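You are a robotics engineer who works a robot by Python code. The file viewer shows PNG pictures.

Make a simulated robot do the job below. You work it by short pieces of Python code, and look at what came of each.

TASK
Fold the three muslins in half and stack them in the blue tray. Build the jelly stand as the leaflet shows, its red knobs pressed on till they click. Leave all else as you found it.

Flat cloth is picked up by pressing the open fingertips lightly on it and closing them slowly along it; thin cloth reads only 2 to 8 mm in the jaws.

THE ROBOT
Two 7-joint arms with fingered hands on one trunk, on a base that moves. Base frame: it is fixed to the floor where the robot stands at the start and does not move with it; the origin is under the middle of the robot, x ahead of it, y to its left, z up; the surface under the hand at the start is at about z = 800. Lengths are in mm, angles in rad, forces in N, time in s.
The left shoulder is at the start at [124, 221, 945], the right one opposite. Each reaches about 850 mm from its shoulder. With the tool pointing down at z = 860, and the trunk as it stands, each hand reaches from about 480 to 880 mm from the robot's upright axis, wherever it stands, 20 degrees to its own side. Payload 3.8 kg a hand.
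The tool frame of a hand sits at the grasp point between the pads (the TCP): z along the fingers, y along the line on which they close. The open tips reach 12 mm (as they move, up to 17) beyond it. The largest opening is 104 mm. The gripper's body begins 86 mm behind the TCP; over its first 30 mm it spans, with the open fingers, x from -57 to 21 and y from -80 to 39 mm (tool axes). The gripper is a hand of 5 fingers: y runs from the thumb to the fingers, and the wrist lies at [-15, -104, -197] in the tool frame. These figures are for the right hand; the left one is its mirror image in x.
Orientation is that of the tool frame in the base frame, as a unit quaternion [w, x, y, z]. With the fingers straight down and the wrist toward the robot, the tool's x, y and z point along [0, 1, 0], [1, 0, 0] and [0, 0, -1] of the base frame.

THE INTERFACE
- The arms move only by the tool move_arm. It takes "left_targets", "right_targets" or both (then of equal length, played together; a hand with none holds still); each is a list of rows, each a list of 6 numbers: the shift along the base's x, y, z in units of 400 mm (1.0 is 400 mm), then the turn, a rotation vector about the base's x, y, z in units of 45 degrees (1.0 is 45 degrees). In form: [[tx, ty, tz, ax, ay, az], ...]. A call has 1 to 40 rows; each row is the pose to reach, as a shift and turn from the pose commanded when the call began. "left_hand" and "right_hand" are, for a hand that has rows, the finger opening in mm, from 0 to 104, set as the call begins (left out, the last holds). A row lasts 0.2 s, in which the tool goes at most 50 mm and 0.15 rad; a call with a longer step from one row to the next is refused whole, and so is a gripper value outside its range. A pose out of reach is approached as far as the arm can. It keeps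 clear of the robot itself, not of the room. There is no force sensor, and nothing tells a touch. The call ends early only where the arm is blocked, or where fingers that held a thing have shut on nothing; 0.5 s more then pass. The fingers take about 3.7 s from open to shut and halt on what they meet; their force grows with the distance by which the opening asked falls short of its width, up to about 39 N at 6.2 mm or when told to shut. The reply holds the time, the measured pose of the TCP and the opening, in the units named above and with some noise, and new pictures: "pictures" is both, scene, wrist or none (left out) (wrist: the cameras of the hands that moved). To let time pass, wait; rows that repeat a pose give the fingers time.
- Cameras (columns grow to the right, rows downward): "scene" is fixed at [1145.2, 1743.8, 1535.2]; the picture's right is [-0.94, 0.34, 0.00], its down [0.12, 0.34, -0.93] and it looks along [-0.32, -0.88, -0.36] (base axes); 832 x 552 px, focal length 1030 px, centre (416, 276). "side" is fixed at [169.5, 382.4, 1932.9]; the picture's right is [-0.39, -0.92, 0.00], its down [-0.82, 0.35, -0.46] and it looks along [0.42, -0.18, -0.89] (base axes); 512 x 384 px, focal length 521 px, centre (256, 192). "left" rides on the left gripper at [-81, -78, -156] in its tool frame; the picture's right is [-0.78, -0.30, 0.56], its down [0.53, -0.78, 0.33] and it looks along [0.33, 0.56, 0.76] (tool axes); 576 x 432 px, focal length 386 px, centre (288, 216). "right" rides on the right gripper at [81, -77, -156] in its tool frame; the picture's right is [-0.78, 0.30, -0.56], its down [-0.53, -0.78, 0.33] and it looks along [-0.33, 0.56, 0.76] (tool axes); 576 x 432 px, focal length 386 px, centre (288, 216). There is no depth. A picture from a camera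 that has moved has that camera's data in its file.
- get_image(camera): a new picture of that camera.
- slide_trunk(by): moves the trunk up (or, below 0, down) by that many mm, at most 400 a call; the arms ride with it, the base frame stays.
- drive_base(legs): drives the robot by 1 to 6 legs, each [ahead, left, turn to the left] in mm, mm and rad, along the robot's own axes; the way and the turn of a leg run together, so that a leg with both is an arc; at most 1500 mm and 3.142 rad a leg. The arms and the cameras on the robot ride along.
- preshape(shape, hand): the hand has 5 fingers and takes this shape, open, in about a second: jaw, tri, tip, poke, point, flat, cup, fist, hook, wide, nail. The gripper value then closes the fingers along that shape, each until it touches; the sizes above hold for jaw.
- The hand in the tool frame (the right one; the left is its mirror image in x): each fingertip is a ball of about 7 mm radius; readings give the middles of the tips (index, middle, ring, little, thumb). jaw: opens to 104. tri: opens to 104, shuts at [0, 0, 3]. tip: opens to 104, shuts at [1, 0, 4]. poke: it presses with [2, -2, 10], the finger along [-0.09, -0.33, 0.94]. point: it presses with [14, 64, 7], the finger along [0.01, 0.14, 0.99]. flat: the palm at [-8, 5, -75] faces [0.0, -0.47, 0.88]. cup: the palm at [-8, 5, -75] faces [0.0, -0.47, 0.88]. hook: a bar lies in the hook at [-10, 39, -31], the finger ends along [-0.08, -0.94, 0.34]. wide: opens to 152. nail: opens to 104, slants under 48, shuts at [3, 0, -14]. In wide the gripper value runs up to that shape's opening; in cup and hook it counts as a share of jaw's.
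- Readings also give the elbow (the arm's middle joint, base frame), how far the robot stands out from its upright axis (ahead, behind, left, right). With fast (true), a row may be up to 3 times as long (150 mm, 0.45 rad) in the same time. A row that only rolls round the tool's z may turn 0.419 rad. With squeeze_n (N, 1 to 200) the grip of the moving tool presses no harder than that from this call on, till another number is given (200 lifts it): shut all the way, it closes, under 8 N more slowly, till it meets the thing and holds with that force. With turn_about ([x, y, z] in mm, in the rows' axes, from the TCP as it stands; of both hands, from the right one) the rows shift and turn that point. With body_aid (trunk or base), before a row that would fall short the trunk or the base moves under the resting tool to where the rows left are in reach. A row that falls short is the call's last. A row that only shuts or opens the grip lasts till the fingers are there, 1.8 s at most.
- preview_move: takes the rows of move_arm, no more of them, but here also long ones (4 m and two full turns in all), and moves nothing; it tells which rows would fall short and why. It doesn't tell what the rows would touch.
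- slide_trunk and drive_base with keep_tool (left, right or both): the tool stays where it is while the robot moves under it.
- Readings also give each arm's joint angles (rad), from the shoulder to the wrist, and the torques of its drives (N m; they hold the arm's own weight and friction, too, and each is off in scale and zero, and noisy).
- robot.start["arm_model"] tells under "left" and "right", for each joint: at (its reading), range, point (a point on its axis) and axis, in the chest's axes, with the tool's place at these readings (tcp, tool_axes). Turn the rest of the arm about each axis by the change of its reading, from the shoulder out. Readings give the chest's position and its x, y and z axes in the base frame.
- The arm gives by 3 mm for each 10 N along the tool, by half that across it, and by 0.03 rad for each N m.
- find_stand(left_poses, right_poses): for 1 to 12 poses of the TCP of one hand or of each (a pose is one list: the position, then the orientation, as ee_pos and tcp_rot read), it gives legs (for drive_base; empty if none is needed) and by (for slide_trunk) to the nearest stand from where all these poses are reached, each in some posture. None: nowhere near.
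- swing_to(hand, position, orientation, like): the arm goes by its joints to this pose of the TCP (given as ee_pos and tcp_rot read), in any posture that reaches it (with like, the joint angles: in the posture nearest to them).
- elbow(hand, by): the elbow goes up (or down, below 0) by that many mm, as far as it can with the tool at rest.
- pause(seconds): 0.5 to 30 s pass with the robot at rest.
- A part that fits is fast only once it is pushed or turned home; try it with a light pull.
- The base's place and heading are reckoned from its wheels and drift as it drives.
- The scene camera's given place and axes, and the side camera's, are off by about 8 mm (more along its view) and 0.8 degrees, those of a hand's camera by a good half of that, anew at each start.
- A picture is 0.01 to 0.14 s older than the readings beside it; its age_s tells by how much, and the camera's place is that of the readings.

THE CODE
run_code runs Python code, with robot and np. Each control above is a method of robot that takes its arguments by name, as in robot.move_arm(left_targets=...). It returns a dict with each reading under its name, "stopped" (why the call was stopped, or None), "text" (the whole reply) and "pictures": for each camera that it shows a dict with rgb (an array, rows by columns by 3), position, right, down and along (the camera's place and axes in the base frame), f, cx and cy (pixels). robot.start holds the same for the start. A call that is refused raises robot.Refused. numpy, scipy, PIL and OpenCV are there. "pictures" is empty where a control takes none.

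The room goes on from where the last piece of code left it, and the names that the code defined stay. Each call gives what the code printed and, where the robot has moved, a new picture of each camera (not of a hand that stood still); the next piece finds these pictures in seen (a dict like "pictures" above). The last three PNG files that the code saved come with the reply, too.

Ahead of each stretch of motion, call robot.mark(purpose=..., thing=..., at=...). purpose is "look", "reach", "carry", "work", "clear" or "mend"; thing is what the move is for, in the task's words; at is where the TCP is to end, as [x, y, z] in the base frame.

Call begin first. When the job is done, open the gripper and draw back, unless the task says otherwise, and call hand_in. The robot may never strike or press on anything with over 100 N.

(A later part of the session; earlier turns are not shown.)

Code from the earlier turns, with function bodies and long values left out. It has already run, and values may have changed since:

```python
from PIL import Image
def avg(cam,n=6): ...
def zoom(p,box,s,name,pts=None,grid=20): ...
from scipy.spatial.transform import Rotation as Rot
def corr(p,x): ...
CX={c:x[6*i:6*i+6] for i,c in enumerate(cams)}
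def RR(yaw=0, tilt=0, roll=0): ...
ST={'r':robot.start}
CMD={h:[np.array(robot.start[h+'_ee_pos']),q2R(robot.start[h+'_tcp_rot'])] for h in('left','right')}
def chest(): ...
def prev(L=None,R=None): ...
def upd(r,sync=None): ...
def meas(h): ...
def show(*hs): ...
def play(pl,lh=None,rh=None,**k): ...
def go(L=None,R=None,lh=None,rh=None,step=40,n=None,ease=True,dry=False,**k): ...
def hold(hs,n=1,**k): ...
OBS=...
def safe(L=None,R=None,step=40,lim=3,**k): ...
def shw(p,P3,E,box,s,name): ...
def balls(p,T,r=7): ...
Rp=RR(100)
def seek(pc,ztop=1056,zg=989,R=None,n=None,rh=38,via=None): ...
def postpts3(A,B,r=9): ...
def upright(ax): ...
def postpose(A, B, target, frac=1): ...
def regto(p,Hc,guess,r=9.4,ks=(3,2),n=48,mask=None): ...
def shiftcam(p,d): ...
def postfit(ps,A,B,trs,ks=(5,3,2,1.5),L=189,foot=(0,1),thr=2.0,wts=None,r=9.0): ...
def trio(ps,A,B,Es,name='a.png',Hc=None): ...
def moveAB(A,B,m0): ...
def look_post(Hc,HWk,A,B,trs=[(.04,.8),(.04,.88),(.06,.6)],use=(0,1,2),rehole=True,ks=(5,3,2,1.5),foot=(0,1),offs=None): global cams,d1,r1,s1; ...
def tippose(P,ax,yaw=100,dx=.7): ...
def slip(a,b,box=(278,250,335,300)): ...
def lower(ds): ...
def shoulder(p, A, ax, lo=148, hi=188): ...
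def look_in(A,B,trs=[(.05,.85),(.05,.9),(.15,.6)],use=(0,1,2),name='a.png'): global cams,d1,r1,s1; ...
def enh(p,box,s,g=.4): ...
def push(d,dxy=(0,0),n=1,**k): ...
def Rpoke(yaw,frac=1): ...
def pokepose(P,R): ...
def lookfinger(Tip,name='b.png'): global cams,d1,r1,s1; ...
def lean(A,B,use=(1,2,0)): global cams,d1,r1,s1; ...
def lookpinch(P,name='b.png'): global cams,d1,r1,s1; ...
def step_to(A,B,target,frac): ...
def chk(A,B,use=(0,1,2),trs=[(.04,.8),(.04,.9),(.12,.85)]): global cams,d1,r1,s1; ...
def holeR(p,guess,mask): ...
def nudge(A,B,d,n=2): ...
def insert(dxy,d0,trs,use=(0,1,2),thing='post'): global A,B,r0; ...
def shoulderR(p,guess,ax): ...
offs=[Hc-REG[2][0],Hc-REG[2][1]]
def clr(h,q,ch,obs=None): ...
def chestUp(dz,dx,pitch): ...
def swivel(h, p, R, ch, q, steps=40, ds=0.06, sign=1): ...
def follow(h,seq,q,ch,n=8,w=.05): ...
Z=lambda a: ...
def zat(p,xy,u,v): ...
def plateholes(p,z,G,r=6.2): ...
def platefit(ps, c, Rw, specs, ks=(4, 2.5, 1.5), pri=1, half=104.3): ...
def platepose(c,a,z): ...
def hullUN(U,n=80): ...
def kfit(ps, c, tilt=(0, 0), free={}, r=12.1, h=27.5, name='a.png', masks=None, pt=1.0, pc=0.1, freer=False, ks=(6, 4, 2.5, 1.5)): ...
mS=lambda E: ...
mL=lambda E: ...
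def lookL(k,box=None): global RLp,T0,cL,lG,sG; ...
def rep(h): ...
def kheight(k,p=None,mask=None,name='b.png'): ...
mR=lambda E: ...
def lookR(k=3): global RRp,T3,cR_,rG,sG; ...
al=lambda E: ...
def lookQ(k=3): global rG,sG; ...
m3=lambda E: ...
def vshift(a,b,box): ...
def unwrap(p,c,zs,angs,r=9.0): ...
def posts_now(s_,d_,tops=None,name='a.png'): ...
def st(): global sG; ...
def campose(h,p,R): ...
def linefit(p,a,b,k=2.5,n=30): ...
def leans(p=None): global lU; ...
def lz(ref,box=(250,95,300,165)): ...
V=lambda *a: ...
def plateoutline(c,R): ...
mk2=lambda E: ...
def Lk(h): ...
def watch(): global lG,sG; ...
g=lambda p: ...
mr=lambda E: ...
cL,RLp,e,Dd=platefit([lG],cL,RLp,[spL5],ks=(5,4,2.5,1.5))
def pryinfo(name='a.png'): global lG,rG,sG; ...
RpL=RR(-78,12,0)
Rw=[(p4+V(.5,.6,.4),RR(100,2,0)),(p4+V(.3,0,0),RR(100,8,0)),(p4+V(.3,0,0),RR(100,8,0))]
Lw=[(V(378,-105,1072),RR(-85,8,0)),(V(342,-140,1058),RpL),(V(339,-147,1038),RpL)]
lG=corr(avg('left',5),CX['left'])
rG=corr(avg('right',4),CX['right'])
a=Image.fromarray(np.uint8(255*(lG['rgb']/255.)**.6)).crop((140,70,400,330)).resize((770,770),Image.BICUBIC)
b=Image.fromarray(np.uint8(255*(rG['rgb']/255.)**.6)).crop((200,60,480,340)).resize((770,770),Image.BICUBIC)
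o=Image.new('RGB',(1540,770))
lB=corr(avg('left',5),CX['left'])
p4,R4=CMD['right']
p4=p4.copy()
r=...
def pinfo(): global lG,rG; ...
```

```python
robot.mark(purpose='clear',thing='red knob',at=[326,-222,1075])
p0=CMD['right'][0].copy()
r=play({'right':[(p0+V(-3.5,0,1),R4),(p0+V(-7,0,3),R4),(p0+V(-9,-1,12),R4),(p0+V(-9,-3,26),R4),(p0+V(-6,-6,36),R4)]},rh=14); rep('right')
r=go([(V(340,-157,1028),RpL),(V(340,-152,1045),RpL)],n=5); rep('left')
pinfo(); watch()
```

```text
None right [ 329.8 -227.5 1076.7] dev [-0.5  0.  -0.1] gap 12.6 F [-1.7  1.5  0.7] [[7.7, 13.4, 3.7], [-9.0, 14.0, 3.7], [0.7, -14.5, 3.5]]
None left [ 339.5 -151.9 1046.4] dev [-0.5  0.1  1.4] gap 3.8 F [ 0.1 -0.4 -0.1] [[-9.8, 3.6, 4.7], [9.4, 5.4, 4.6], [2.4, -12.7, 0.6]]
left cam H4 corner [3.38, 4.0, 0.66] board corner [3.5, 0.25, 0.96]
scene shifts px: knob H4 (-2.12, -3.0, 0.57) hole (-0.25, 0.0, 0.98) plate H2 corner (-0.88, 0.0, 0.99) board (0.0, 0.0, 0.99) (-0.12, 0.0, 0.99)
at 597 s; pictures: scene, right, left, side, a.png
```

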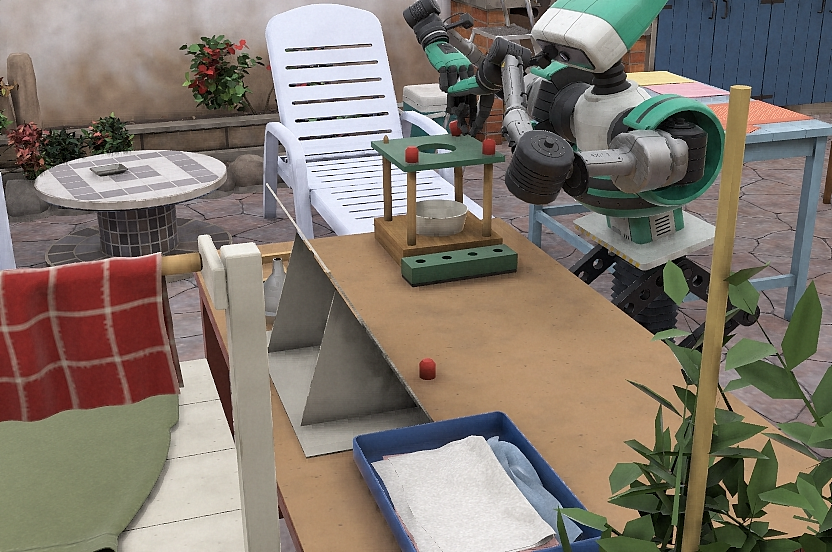

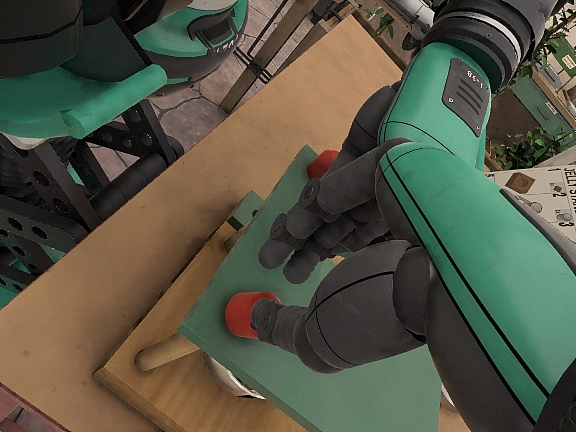

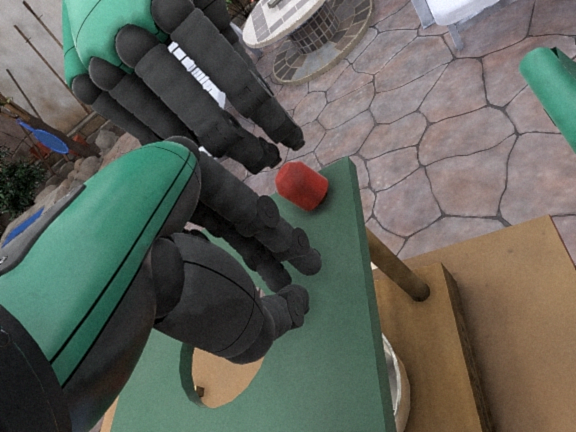

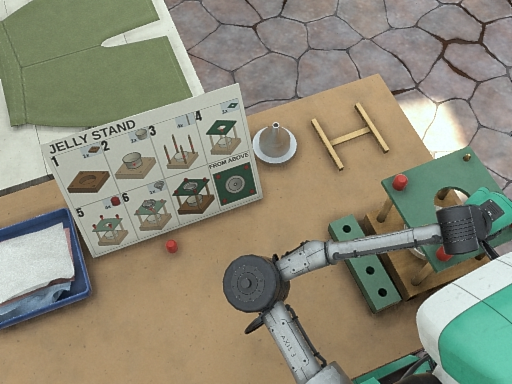

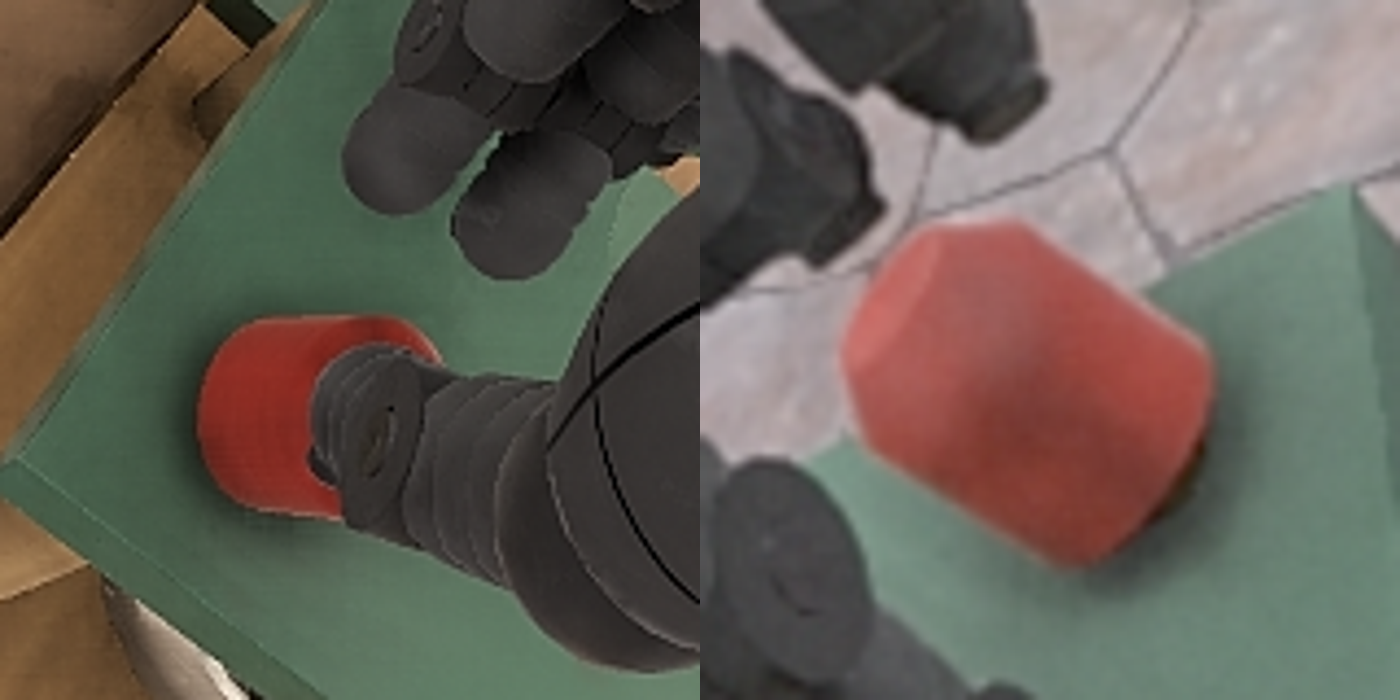

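```python
robot.mark(purpose='mend',thing='jelly stand top plate (lift it off to reseat the loose post)',at=[416,-74,1050])
Lw=[(V(362,-128,1066),RR(-83,8,0)),(V(400,-88,1068),RR(-89,2,0)),(V(416,-74,1052),RR(-91,0,0))]
Rw=[(V(332,-236,1100),RR(100,5,0)),(V(336,-240,1118),RR(100,2,0)),(V(338,-240,1125),RR(100,0,0))]
print(safe(Lw,Rw,step=22,skip=('knobs',)))
r=go(Lw,Rw,step=22,lh=86); show()
lG=corr(avg('left',6),CX['left'])
spL6=[('c',lambda U:U[:,0]>305),('e',[-104.3,-85,0],[-104.3,100,0]),('e',[-100,104.3,0],[-5,104.3,0]),('e',[-100,104.3,-12],[-5,104.3,-12]),('e',[-60,-104.3,0],[40,-104.3,0]),('e',[104.3,100,0],[104.3,88,0])]
cL,RLp,e,Dd=platefit([lG],cL,RLp,[spL6],ks=(6,4,2.5,1.5),pri=2); print(cL.round(1),Rot.from_matrix(RLp).as_euler('xyz',degrees=True).round(2),e)
pm,Rm=meas('left'); T=np.array(r['left_fingertips'])@Rm.T+pm; print(T.round(1))
shw(lG,plateoutline(cL,RLp)+balls(lG,T[[0,1,4]]),np.vstack([d[1] for d in Dd]),(150,0,576,432),2.4,'b.png');
```

```text
clear {'LR': (44, 'palm_i', 'palm_i', 0)} ikerr {'left': np.float64(0.0), 'right': np.float64(0.0)} {'left': array([ 1.82,  0.33, -1.05,  1.85,  1.76, -1.42, -0.03]), 'right': array([ 2.17,  1.45, -1.13,  2.01,  2.59, -1.83, -0.74])}
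True
left [ 415.6  -74.1 1052.9] ypr [-90.8   0.3   0.1] gap 87.4 dev [-0.4 -0.1  0.9] q [1.78, 0.318, -1.011, 1.859, 1.724, -1.454, -0.014] tq [11.5, -0.57, 11.42, -0.31, 0.04, 0.5, 0.04] elbow [402.1, 311.0, 1079.1]
right [ 337.8 -240.4 1124.7] ypr [100.1   0.2   0.1] gap 12.6 dev [-0.2 -0.4 -0.3] q [2.189, 1.454, -1.147, 2.009, 2.592, -1.831, -0.744] tq [6.11, -3.12, 5.37, -1.97, 0.55, 0.57, -0.18] elbow [172.0, -485.9, 1104.1]
base [39.7, 20.1, 0.001] chest [79.1, 21.3, 1079.0] t 599.6
[ 416.4 -145.9 1016.3] [ 0.38 -0.43 -0.43] 0.12
[[ 405.6 -124.2 1049.1]
 [ 423.9 -124.4 1049.2]
 [ 441.2  -66.6 1107.1]
 [ 451.7  -66.  1115.1]
 [ 415.8  -23.  1050.3]]
at 600 s; pictures: scene, right, left, side, b.png
```

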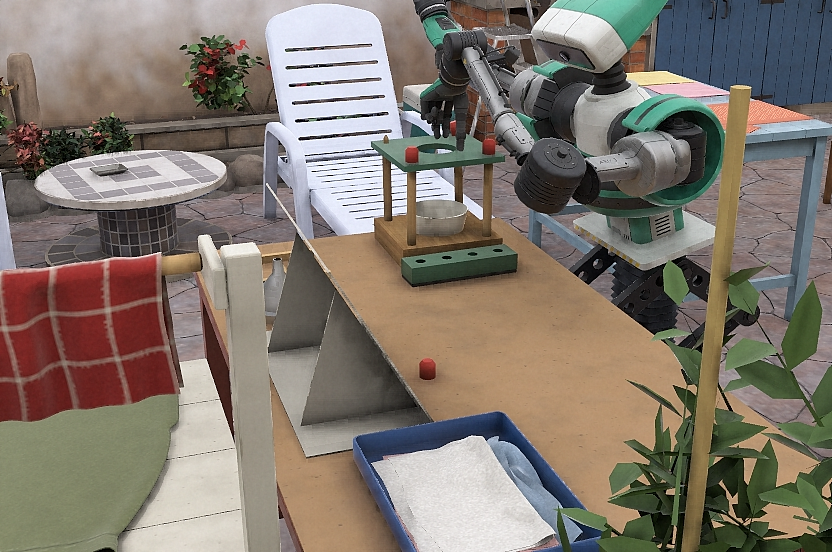

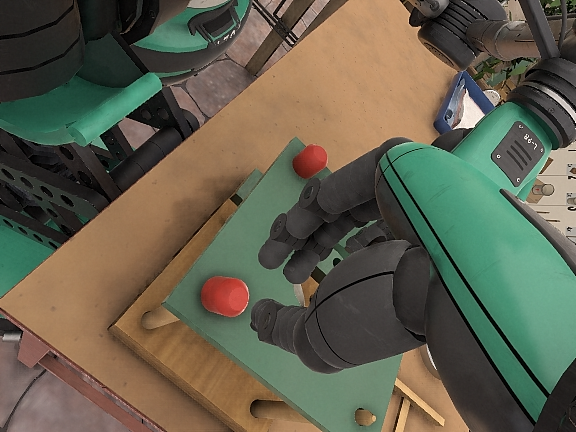

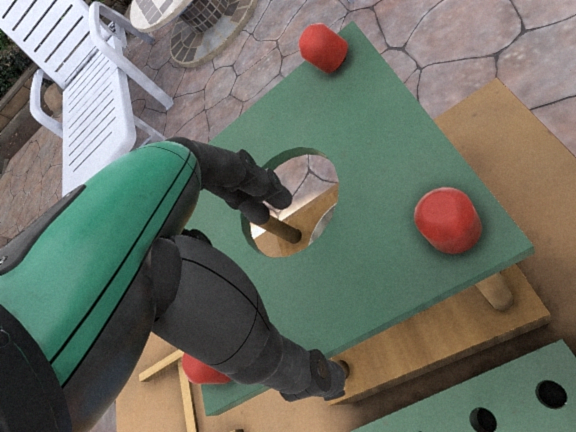

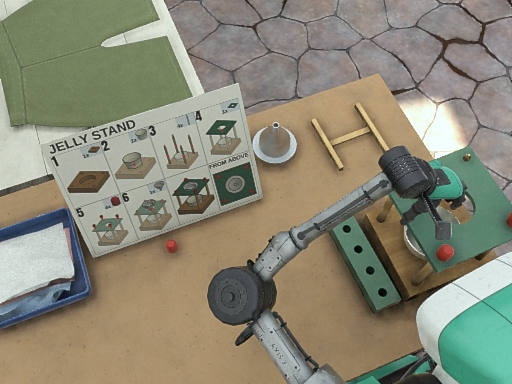

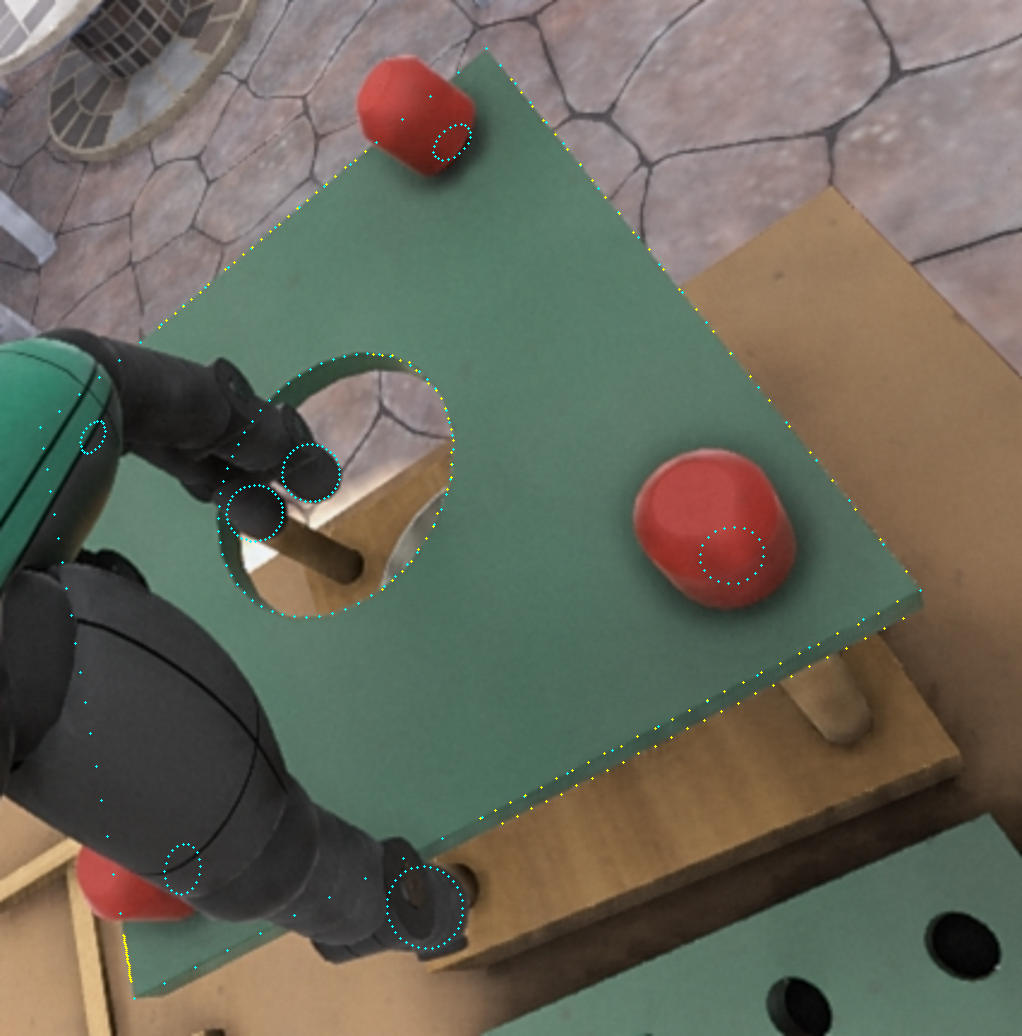

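```python
RwL=RR(-90.4,0,0); pw=V(417.4,-73.4,1013.4)
robot.mark(purpose='reach',thing='jelly stand top plate',at=list(pw))
r=go([(pw,RwL)],n=4,lh=78); r0=r; show('left')
r=hold(['left'],4,lh=0,squeeze_n=30); rep('left')
lG=corr(avg('left',6),CX['left']); lW0=lG; sG=corr(avg('scene',8),CX['scene']); rG=corr(avg('right',4),CX['right'])
spL7=[('c',lambda U:U[:,0]>318),('e',[-104.3,-85,0],[-104.3,100,0]),('e',[-100,104.3,0],[-25,104.3,0]),('e',[-100,104.3,-12],[-25,104.3,-12]),('e',[-60,-104.3,0],[20,-104.3,0])]
cL,RLp,e,Dd=platefit([lG],cL,RLp,[spL7],ks=(5,4,2.5,1.5),pri=2); print(cL.round(1),Rot.from_matrix(RLp).as_euler('xyz',degrees=True).round(2),e)
pm,Rm=meas('left'); T=np.array(r['left_fingertips'])@Rm.T+pm; print(T.round(1))
shw(lG,plateoutline(cL,RLp)+balls(lG,T[[0,1,4]]),np.vstack([d[1] for d in Dd]),(150,0,576,432),2.4,'b.png');
zoom(sG,(365,100,515,180),8,'a.png',grid=0)
```

```text
left [ 416.9  -73.6 1014.1] ypr [-90.3   0.2  -0.3] gap 80.2 dev [-0.5 -0.2  0.7] q [1.719, 0.358, -1.066, 1.916, 1.676, -1.395, -0.017] tq [11.03, -0.22, 11.46, 0.21, -0.05, 0.57, 0.02] elbow [399.1, 321.9, 1060.0]
base [39.7, 20.1, 0.001] chest [79.2, 21.3, 1079.0] t 600.8
None left [ 416.8  -73.6 1014.1] dev [-0.6 -0.2  0.7] gap 51.4 F [ 0.3 -0.6 -1.3] [[-8.5, 35.5, 3.5], [8.0, 36.8, 4.4], [0.5, -36.1, 3.1]]
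[ 416.3 -146.6 1016. ] [ 0.29 -0.61 -0.54] 0.14
[[ 408.1 -109.1 1010.7]
 [ 424.6 -110.5 1009.7]
 [ 441.3  -68.  1076.5]
 [ 453.5  -66.5 1082.8]
 [ 417.5  -37.5 1010.9]]
at 603 s; pictures: scene, left, side, b.png, a.png
```

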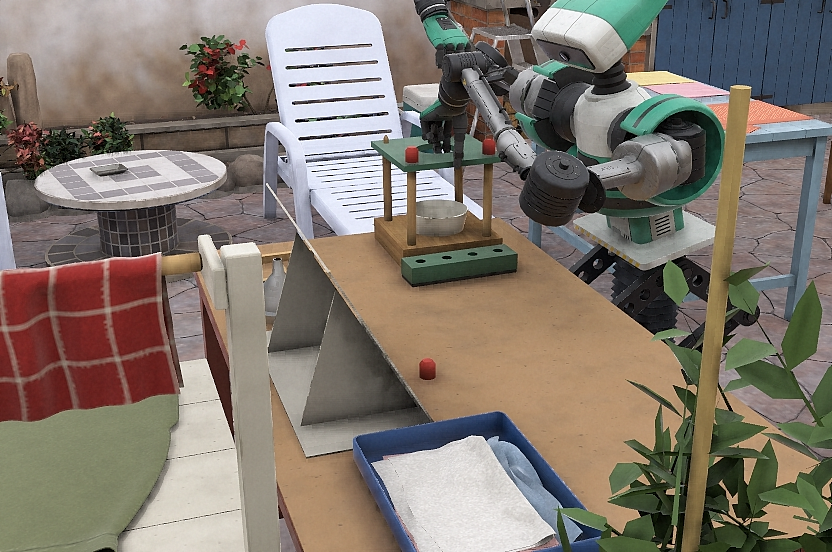

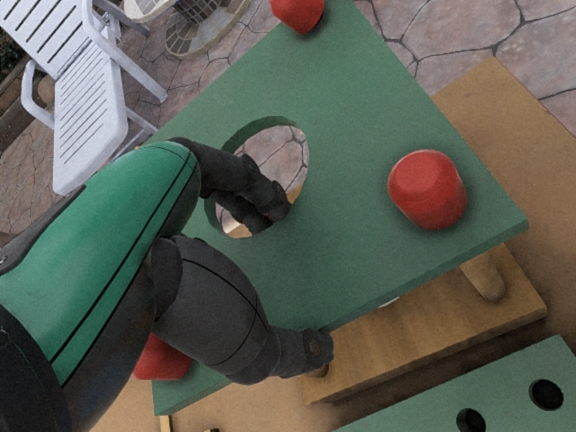

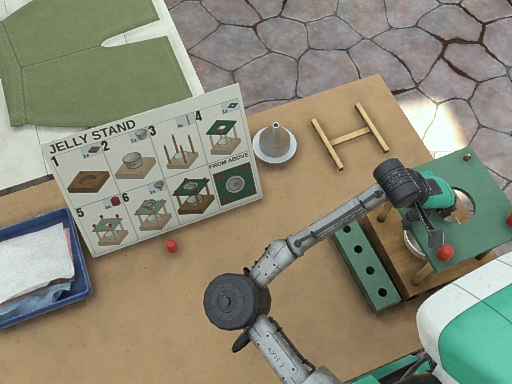

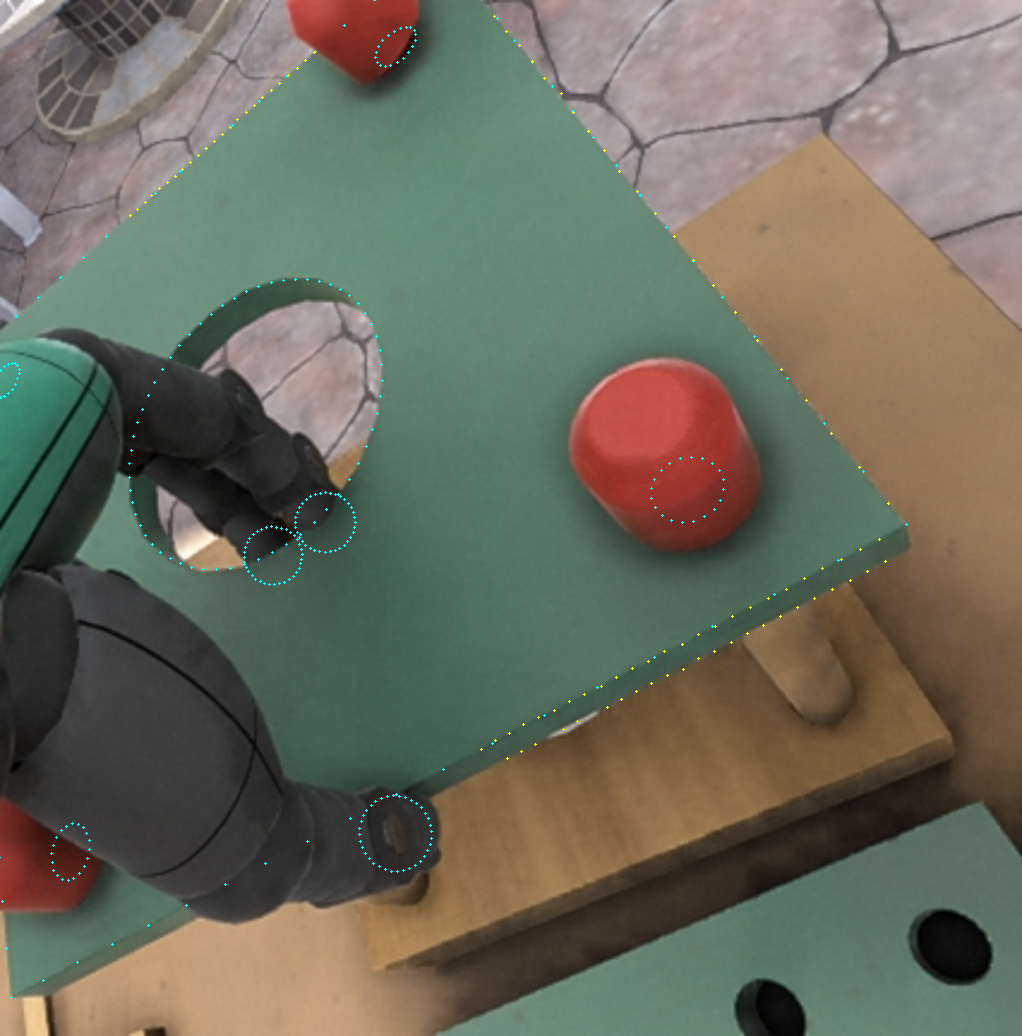

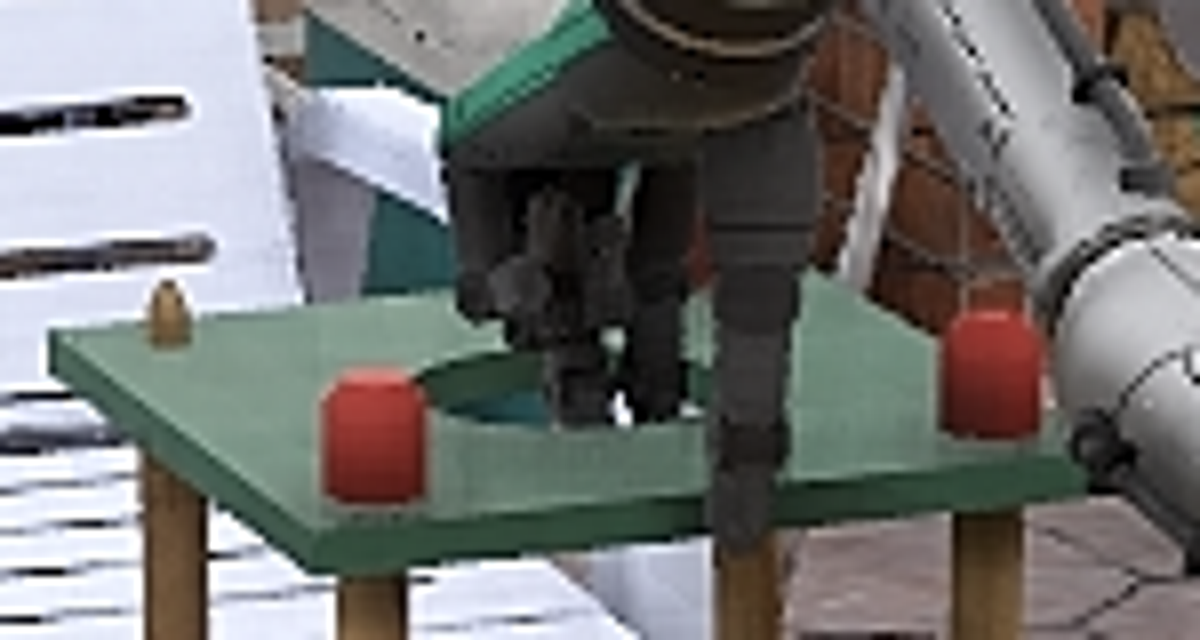

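```python
robot.mark(purpose='mend',thing='jelly stand top plate (lift it off to reseat the loose post)',at=list(pw+[0,0,10]))
sA=sG; cL0,RLp0=cL.copy(),RLp.copy()
r=play({'left':[(pw+[0,0,d],RR(-90.4,t,0)) for d,t in ((2,.3),(5,.7),(8,1),(10,1))]}); rep('left')
def plook(name='a.png',box=(365,85,515,260),s=5):
    global lG,sG,rG,cL,RLp,rel
    pm,Rm=meas('left'); lG=corr(avg('left',6),CX['left']); sG=corr(avg('scene',8),CX['scene'])
    cL,RLp,e,Dd=platefit([lG],pm+Rm@rel[0],Rm@rel[1],[spL7],ks=(8,5,3,2,1.5),pri=2); rel=(Rm.T@(cL-pm),Rm.T@RLp)
    print('plate',cL.round(1),(Rot.from_matrix(RLp).as_euler('xyz',degrees=True)-[.29,-.61,0]).round(2),e,'in tool',rel[0].round(1))
    a=shw(lG,plateoutline(cL,RLp),None,(130,0,576,432),2,None); b=Image.fromarray(sG['rgb']).crop(box); b=b.resize((int(b.width*864/b.height),864),Image.BICUBIC)
    o=Image.new('RGB',(a.width+b.width,864)); o.paste(a,(0,0)); o.paste(b,(a.width,0)); o.save(name)
rel=(Rm.T@(cL0-pm),Rm.T@RLp0); print(rel[0]); plook()
```

```text
None left [ 417.2  -73.9 1023.6] dev [-0.2 -0.5  0.2] gap 51.0 F [ 0.1 -0.5 -4.9] [[-8.5, 35.5, 3.5], [8.0, 36.8, 4.4], [0.5, -36.1, 3.1]]
[-0.10773518 73.05325481 -1.79993306]
plate [ 416.8 -146.9 1026. ] [-0.51  0.07 -0.54] 0.13 in tool [ 0.  73.  -0.9]
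at 604 s; pictures: scene, left, side, a.png
```

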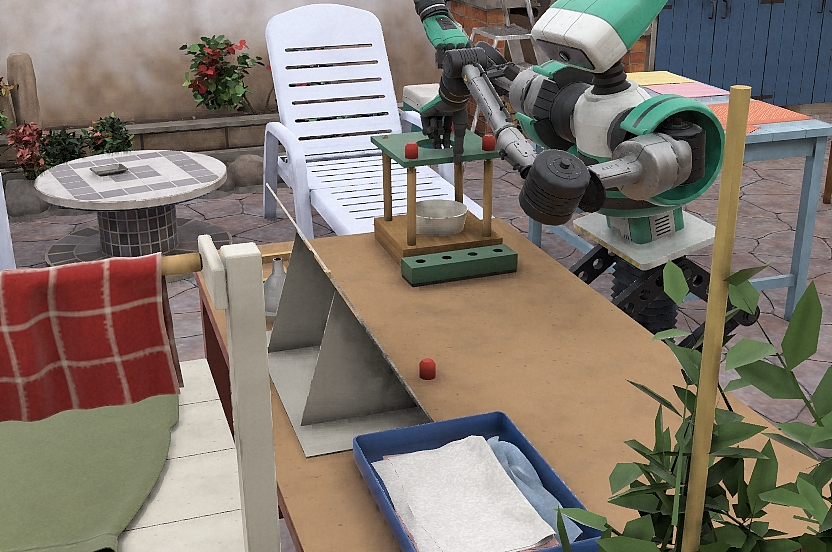

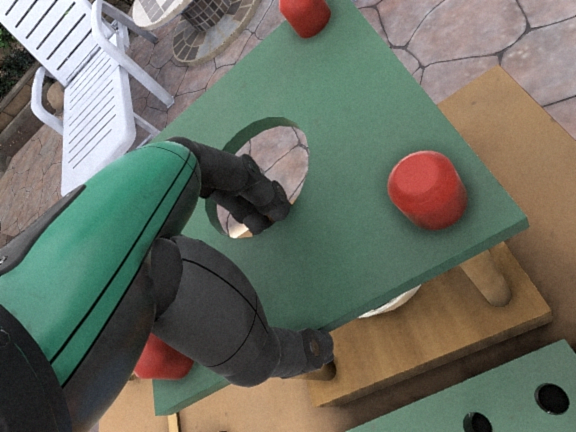

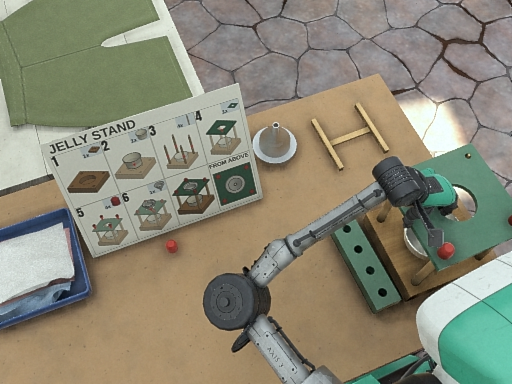

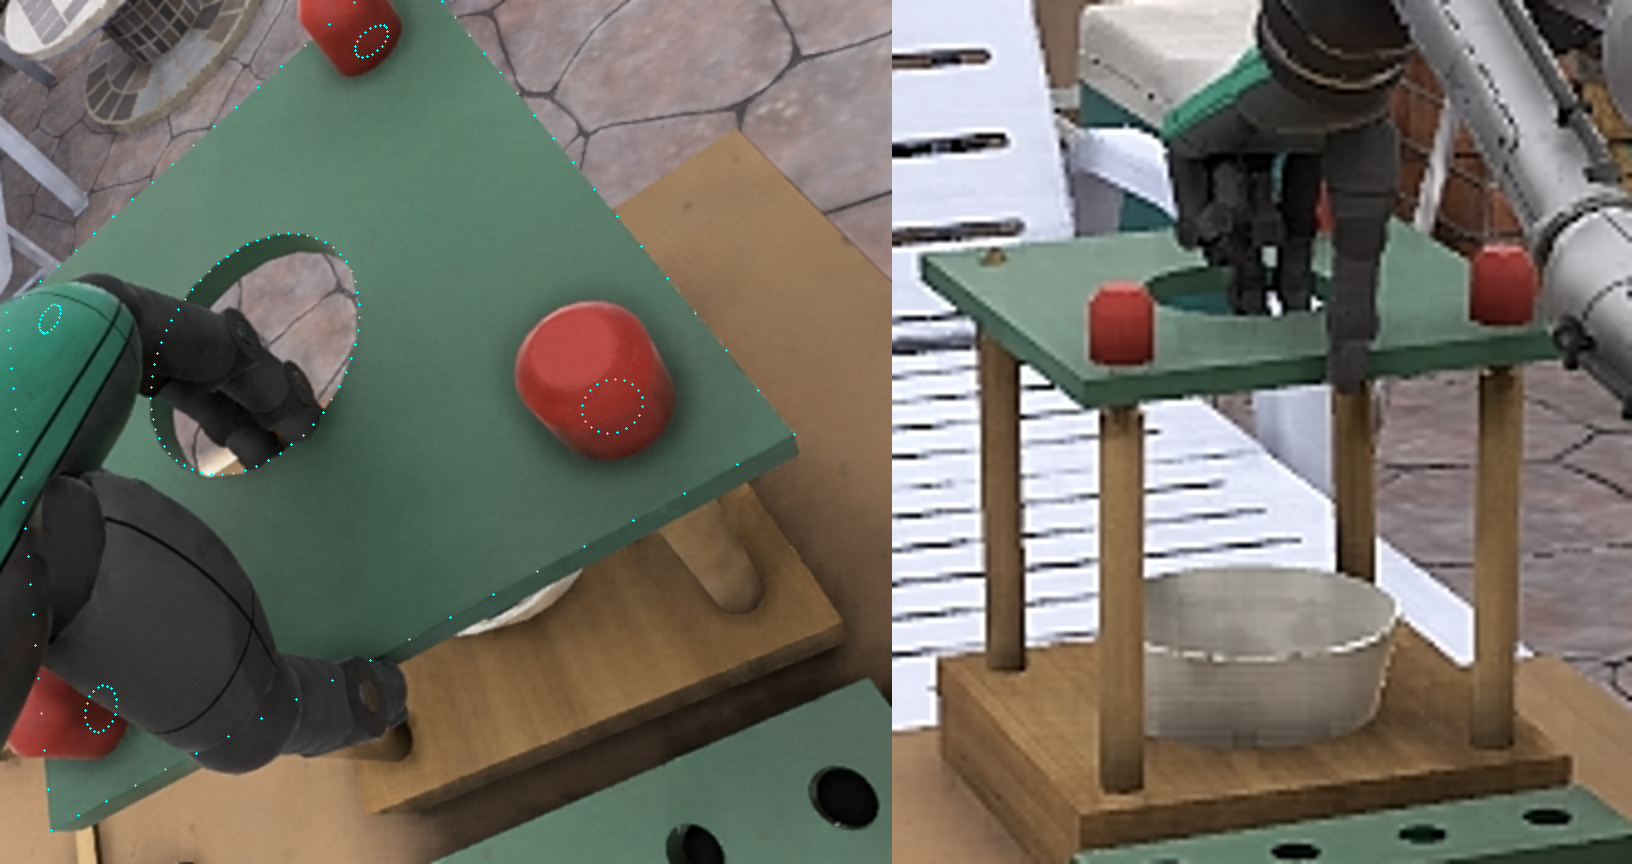

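```python
ch=chest(); qL=np.array(ST['r']['left_joint angles']); RwL=RR(-90.4,.6,0)
for tgt,yw in ((V(390,330,1062),-90),(V(420,300,1062),-75),(V(430,215,1200),-85),(V(440,230,1062),-85)):
    seq=[tuple(CMD['left']),(pw+[0,0,48],RwL),(tgt,RR(yw,.6,0))]; follow('left',seq,qL,ch); print(prev(L=seq[1:]).split('\n')[0])
```

```text
[ 417.  -73. 1061.] 0.0 [ 1.83  0.34 -1.04  1.84  1.77 -1.42 -0.02] 0.58 [ 400.  316. 1093.] (76, 'palm_o', 'knobs')
[ 390.  330. 1062.] 0.0 [ 1.4   1.56 -0.58  1.96  2.4  -1.74 -0.9 ] 0.27 [ 142.  535. 1085.] (110, 'palm_o', 'knobs')
every row is in reach
[ 417.  -73. 1061.] 0.0 [ 1.83  0.34 -1.04  1.84  1.77 -1.42 -0.02] 0.58 [ 400.  316. 1093.] (76, 'palm_o', 'knobs')
[ 420.  300. 1062.] 0.0 [ 1.49  1.5  -0.65  2.01  2.26 -1.6  -0.61] 0.41 [ 160.  533. 1080.] (108, 'palm_o', 'knobs')
every row is in reach
[ 417.  -73. 1061.] 0.0 [ 1.83  0.34 -1.04  1.84  1.77 -1.42 -0.02] 0.58 [ 400.  316. 1093.] (76, 'palm_o', 'knobs')
[ 430.  215. 1200.] 0.0 [ 2.01  0.92 -0.78  1.66  2.23 -1.89 -0.33] 0.12 [ 302.  462. 1130.] (122, 'palm_o', 'knobs')
every row is in reach
[ 417.  -73. 1061.] 0.0 [ 1.83  0.34 -1.04  1.84  1.77 -1.42 -0.02] 0.58 [ 400.  316. 1093.] (76, 'palm_o', 'knobs')
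[ 440.  230. 1062.] 0.0 [ 1.59  1.2  -0.73  1.98  2.17 -1.64 -0.54] 0.37 [ 241.  508. 1065.] (105, 'palm_o', 'knobs')
every row is in reach
at 604 s; pictures: scene, side
```

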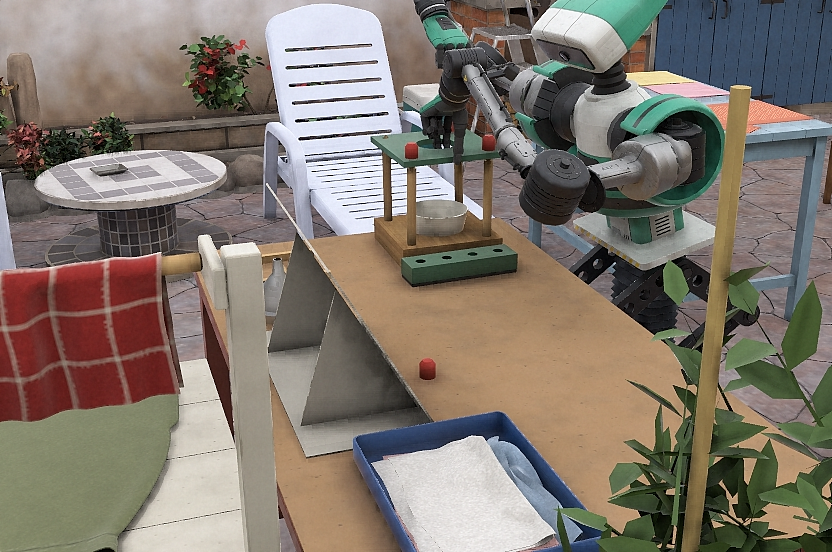

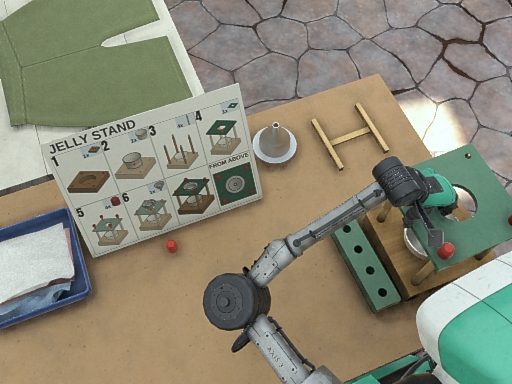

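```python
Laside=V(405,320,1066)
robot.mark(purpose='mend',thing='jelly stand top plate (hold it aside)',at=list(Laside))
r=play({'left':[(pw+[0,0,d],RwL) for d in (13,19,27,35,42)]}); rep('left'); plook('b.png')
if not r['stopped'] and abs(rel[0][2])<3:
    r=go([(pw+[0,25,50],RwL),(V(412,120,1066),RwL),(Laside,RwL)],step=28); rep('left'); plook()
```

```text
None left [ 417.2  -73.6 1055.8] dev [-0.2 -0.2  0.4] gap 51.0 F [-0.  -0.1 -4. ] [[-8.5, 35.5, 3.5], [8.0, 36.8, 4.4], [0.5, -36.1, 3.1]]
plate [ 416.8 -146.4 1058.2] [ 0.25 -0.11 -0.55] 0.17 in tool [ 0.  72.9 -1.7]
None left [ 404.2  320.4 1066.2] dev [-0.8  0.4  0.2] gap 51.0 F [ 1.4 -0.8  1.9] [[-8.5, 35.5, 3.5], [8.0, 36.8, 4.4], [0.5, -36.1, 3.1]]
plate [ 403.6  247.4 1068.3] [-0.28  0.16 -0.61] 0.07 in tool [ 0.  73.1 -0.8]
at 609 s; pictures: scene, left, side, b.png, a.png
```

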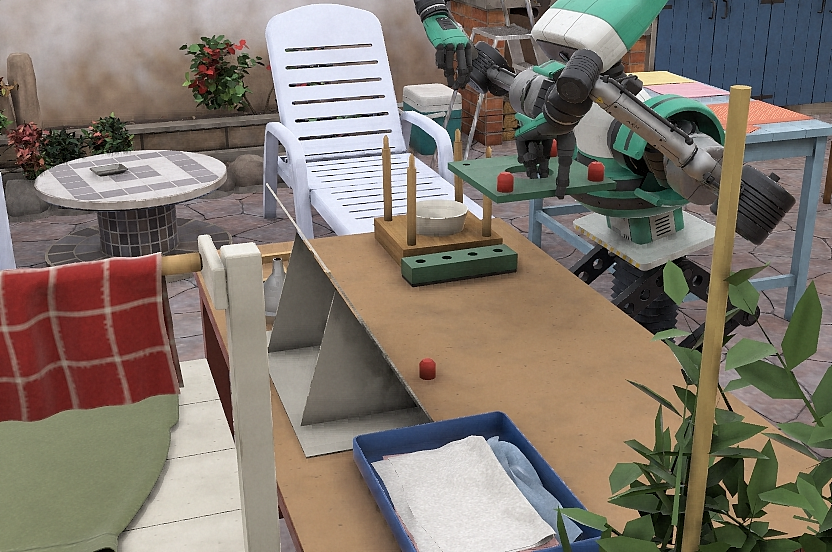

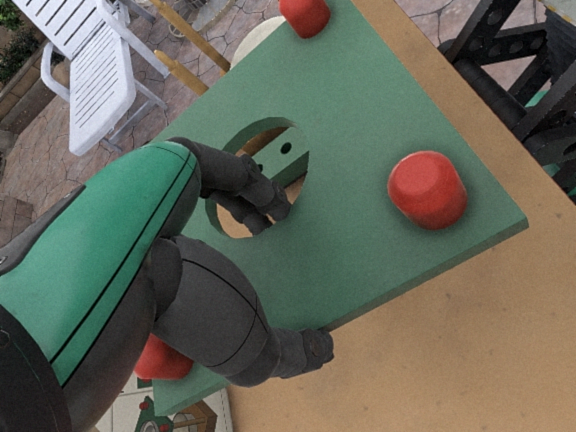

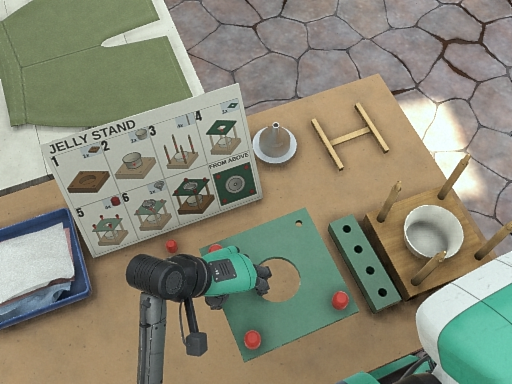

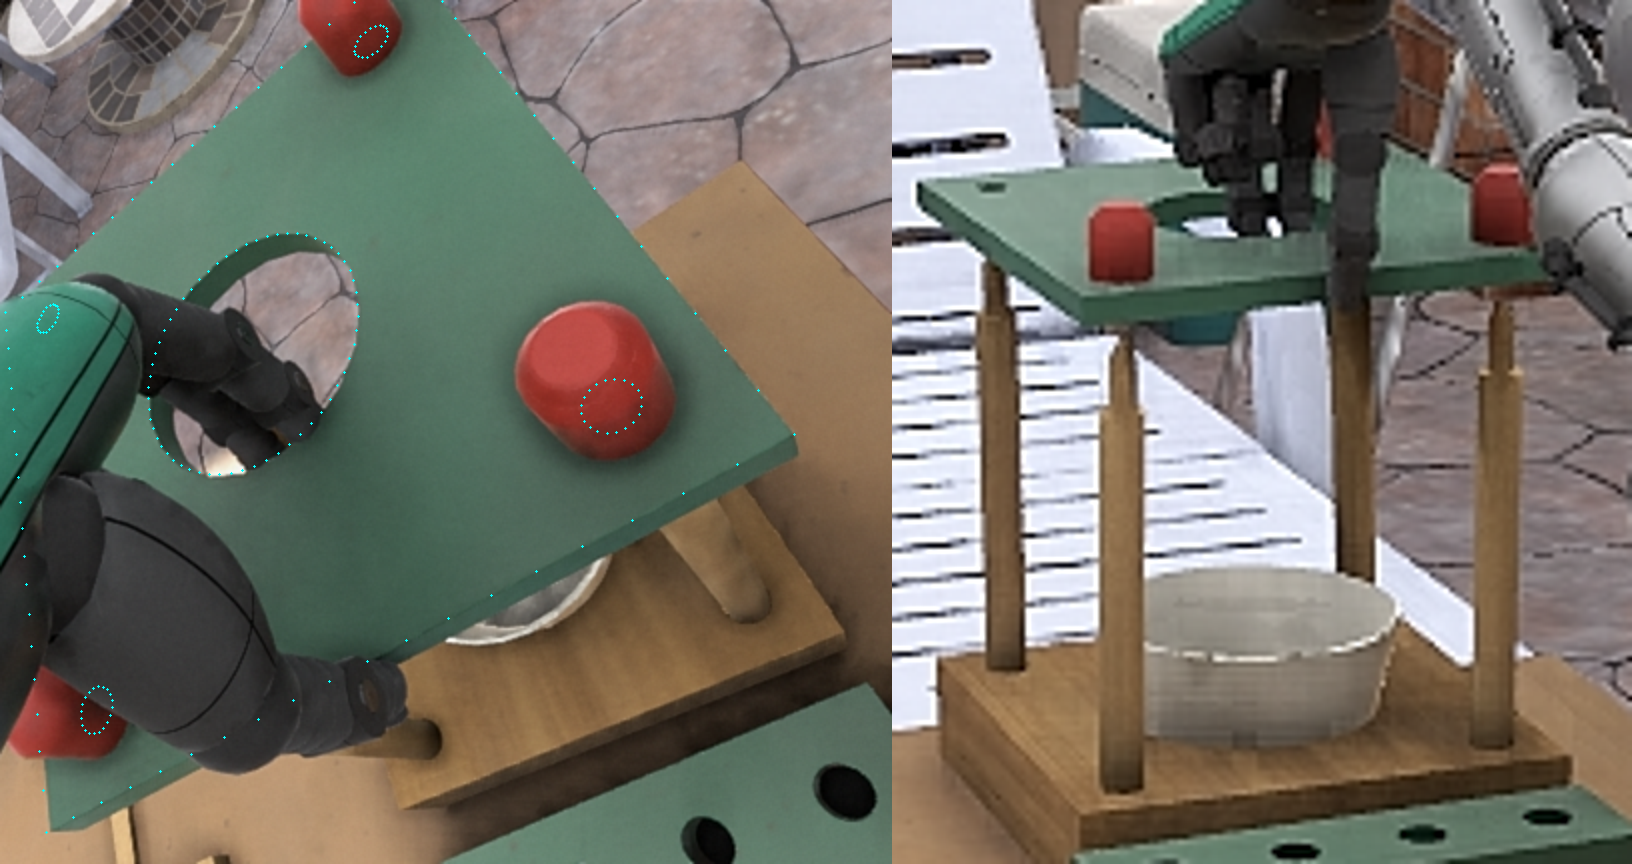

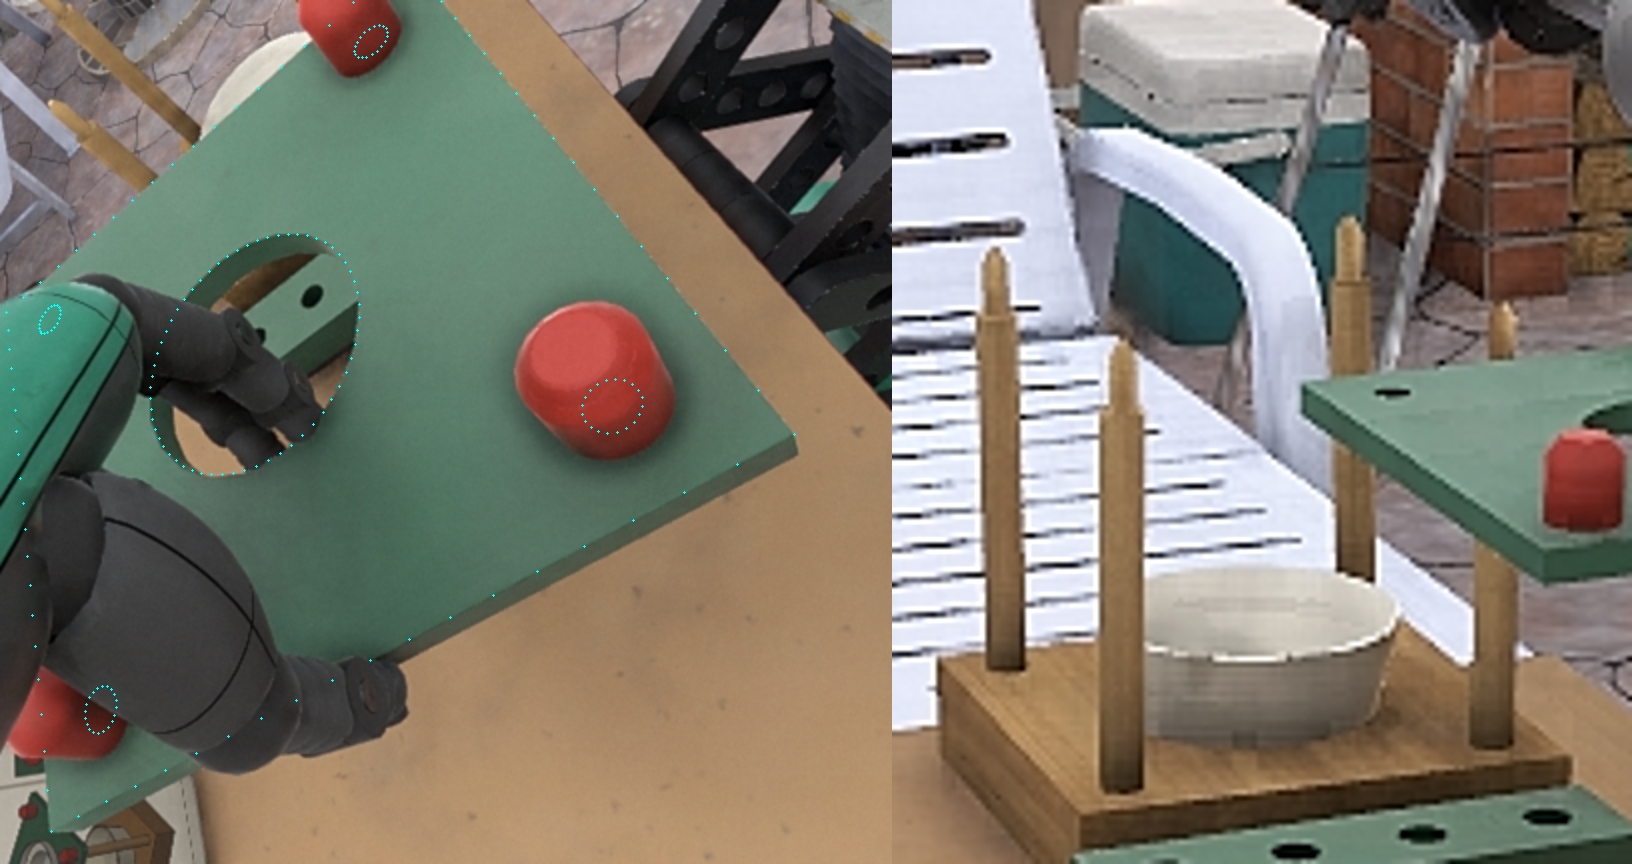

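```python
OBS.pop('plate',None); OBS.pop('knobs',None)
robot.mark(purpose='mend',thing='jelly stand post (loose)',at=[338,-222,1050])
r=upd(robot.preshape(shape='tip',hand='right')); print(r['right_finger_gap'])
r=go(None,[(V(338,-228,1085),Rp),(V(338,-223,1050),Rp)],step=22,rh=40); show('right'); print(r['right_fingertips'])
rG=corr(avg('right',5),CX['right']); sG=corr(avg('scene',10),CX['scene']); dG=corr(avg('side',8),CX['side'])
zoom(rG,(120,230,320,400),6,'a.png',grid=20)
print(offs)
```

```text
98.7
right [ 337.6 -222.6 1049.9] ypr [100.    0.2   0.1] gap 39.5 dev [-0.4  0.4 -0.1] q [2.054, 1.59, -1.208, 2.213, 2.51, -1.662, -0.862] tq [5.25, -1.02, 5.3, -2.22, 0.58, 0.47, -0.23] elbow [138.9, -492.1, 1085.1]
base [39.7, 20.1, 0.001] chest [79.4, 21.6, 1078.6] t 611.4
[[0.6, 25.0, 4.8], [-7.5, -4.6, -47.4], [-23.5, -6.6, -55.1], [-36.7, -8.0, -62.1], [-0.3, -29.3, 3.4]]
[array([-6.14767543,  9.26506913,  6.5       ]), array([-6.09240761,  9.39033511,  6.5       ])]
at 611 s; pictures: scene, right, side, a.png
```

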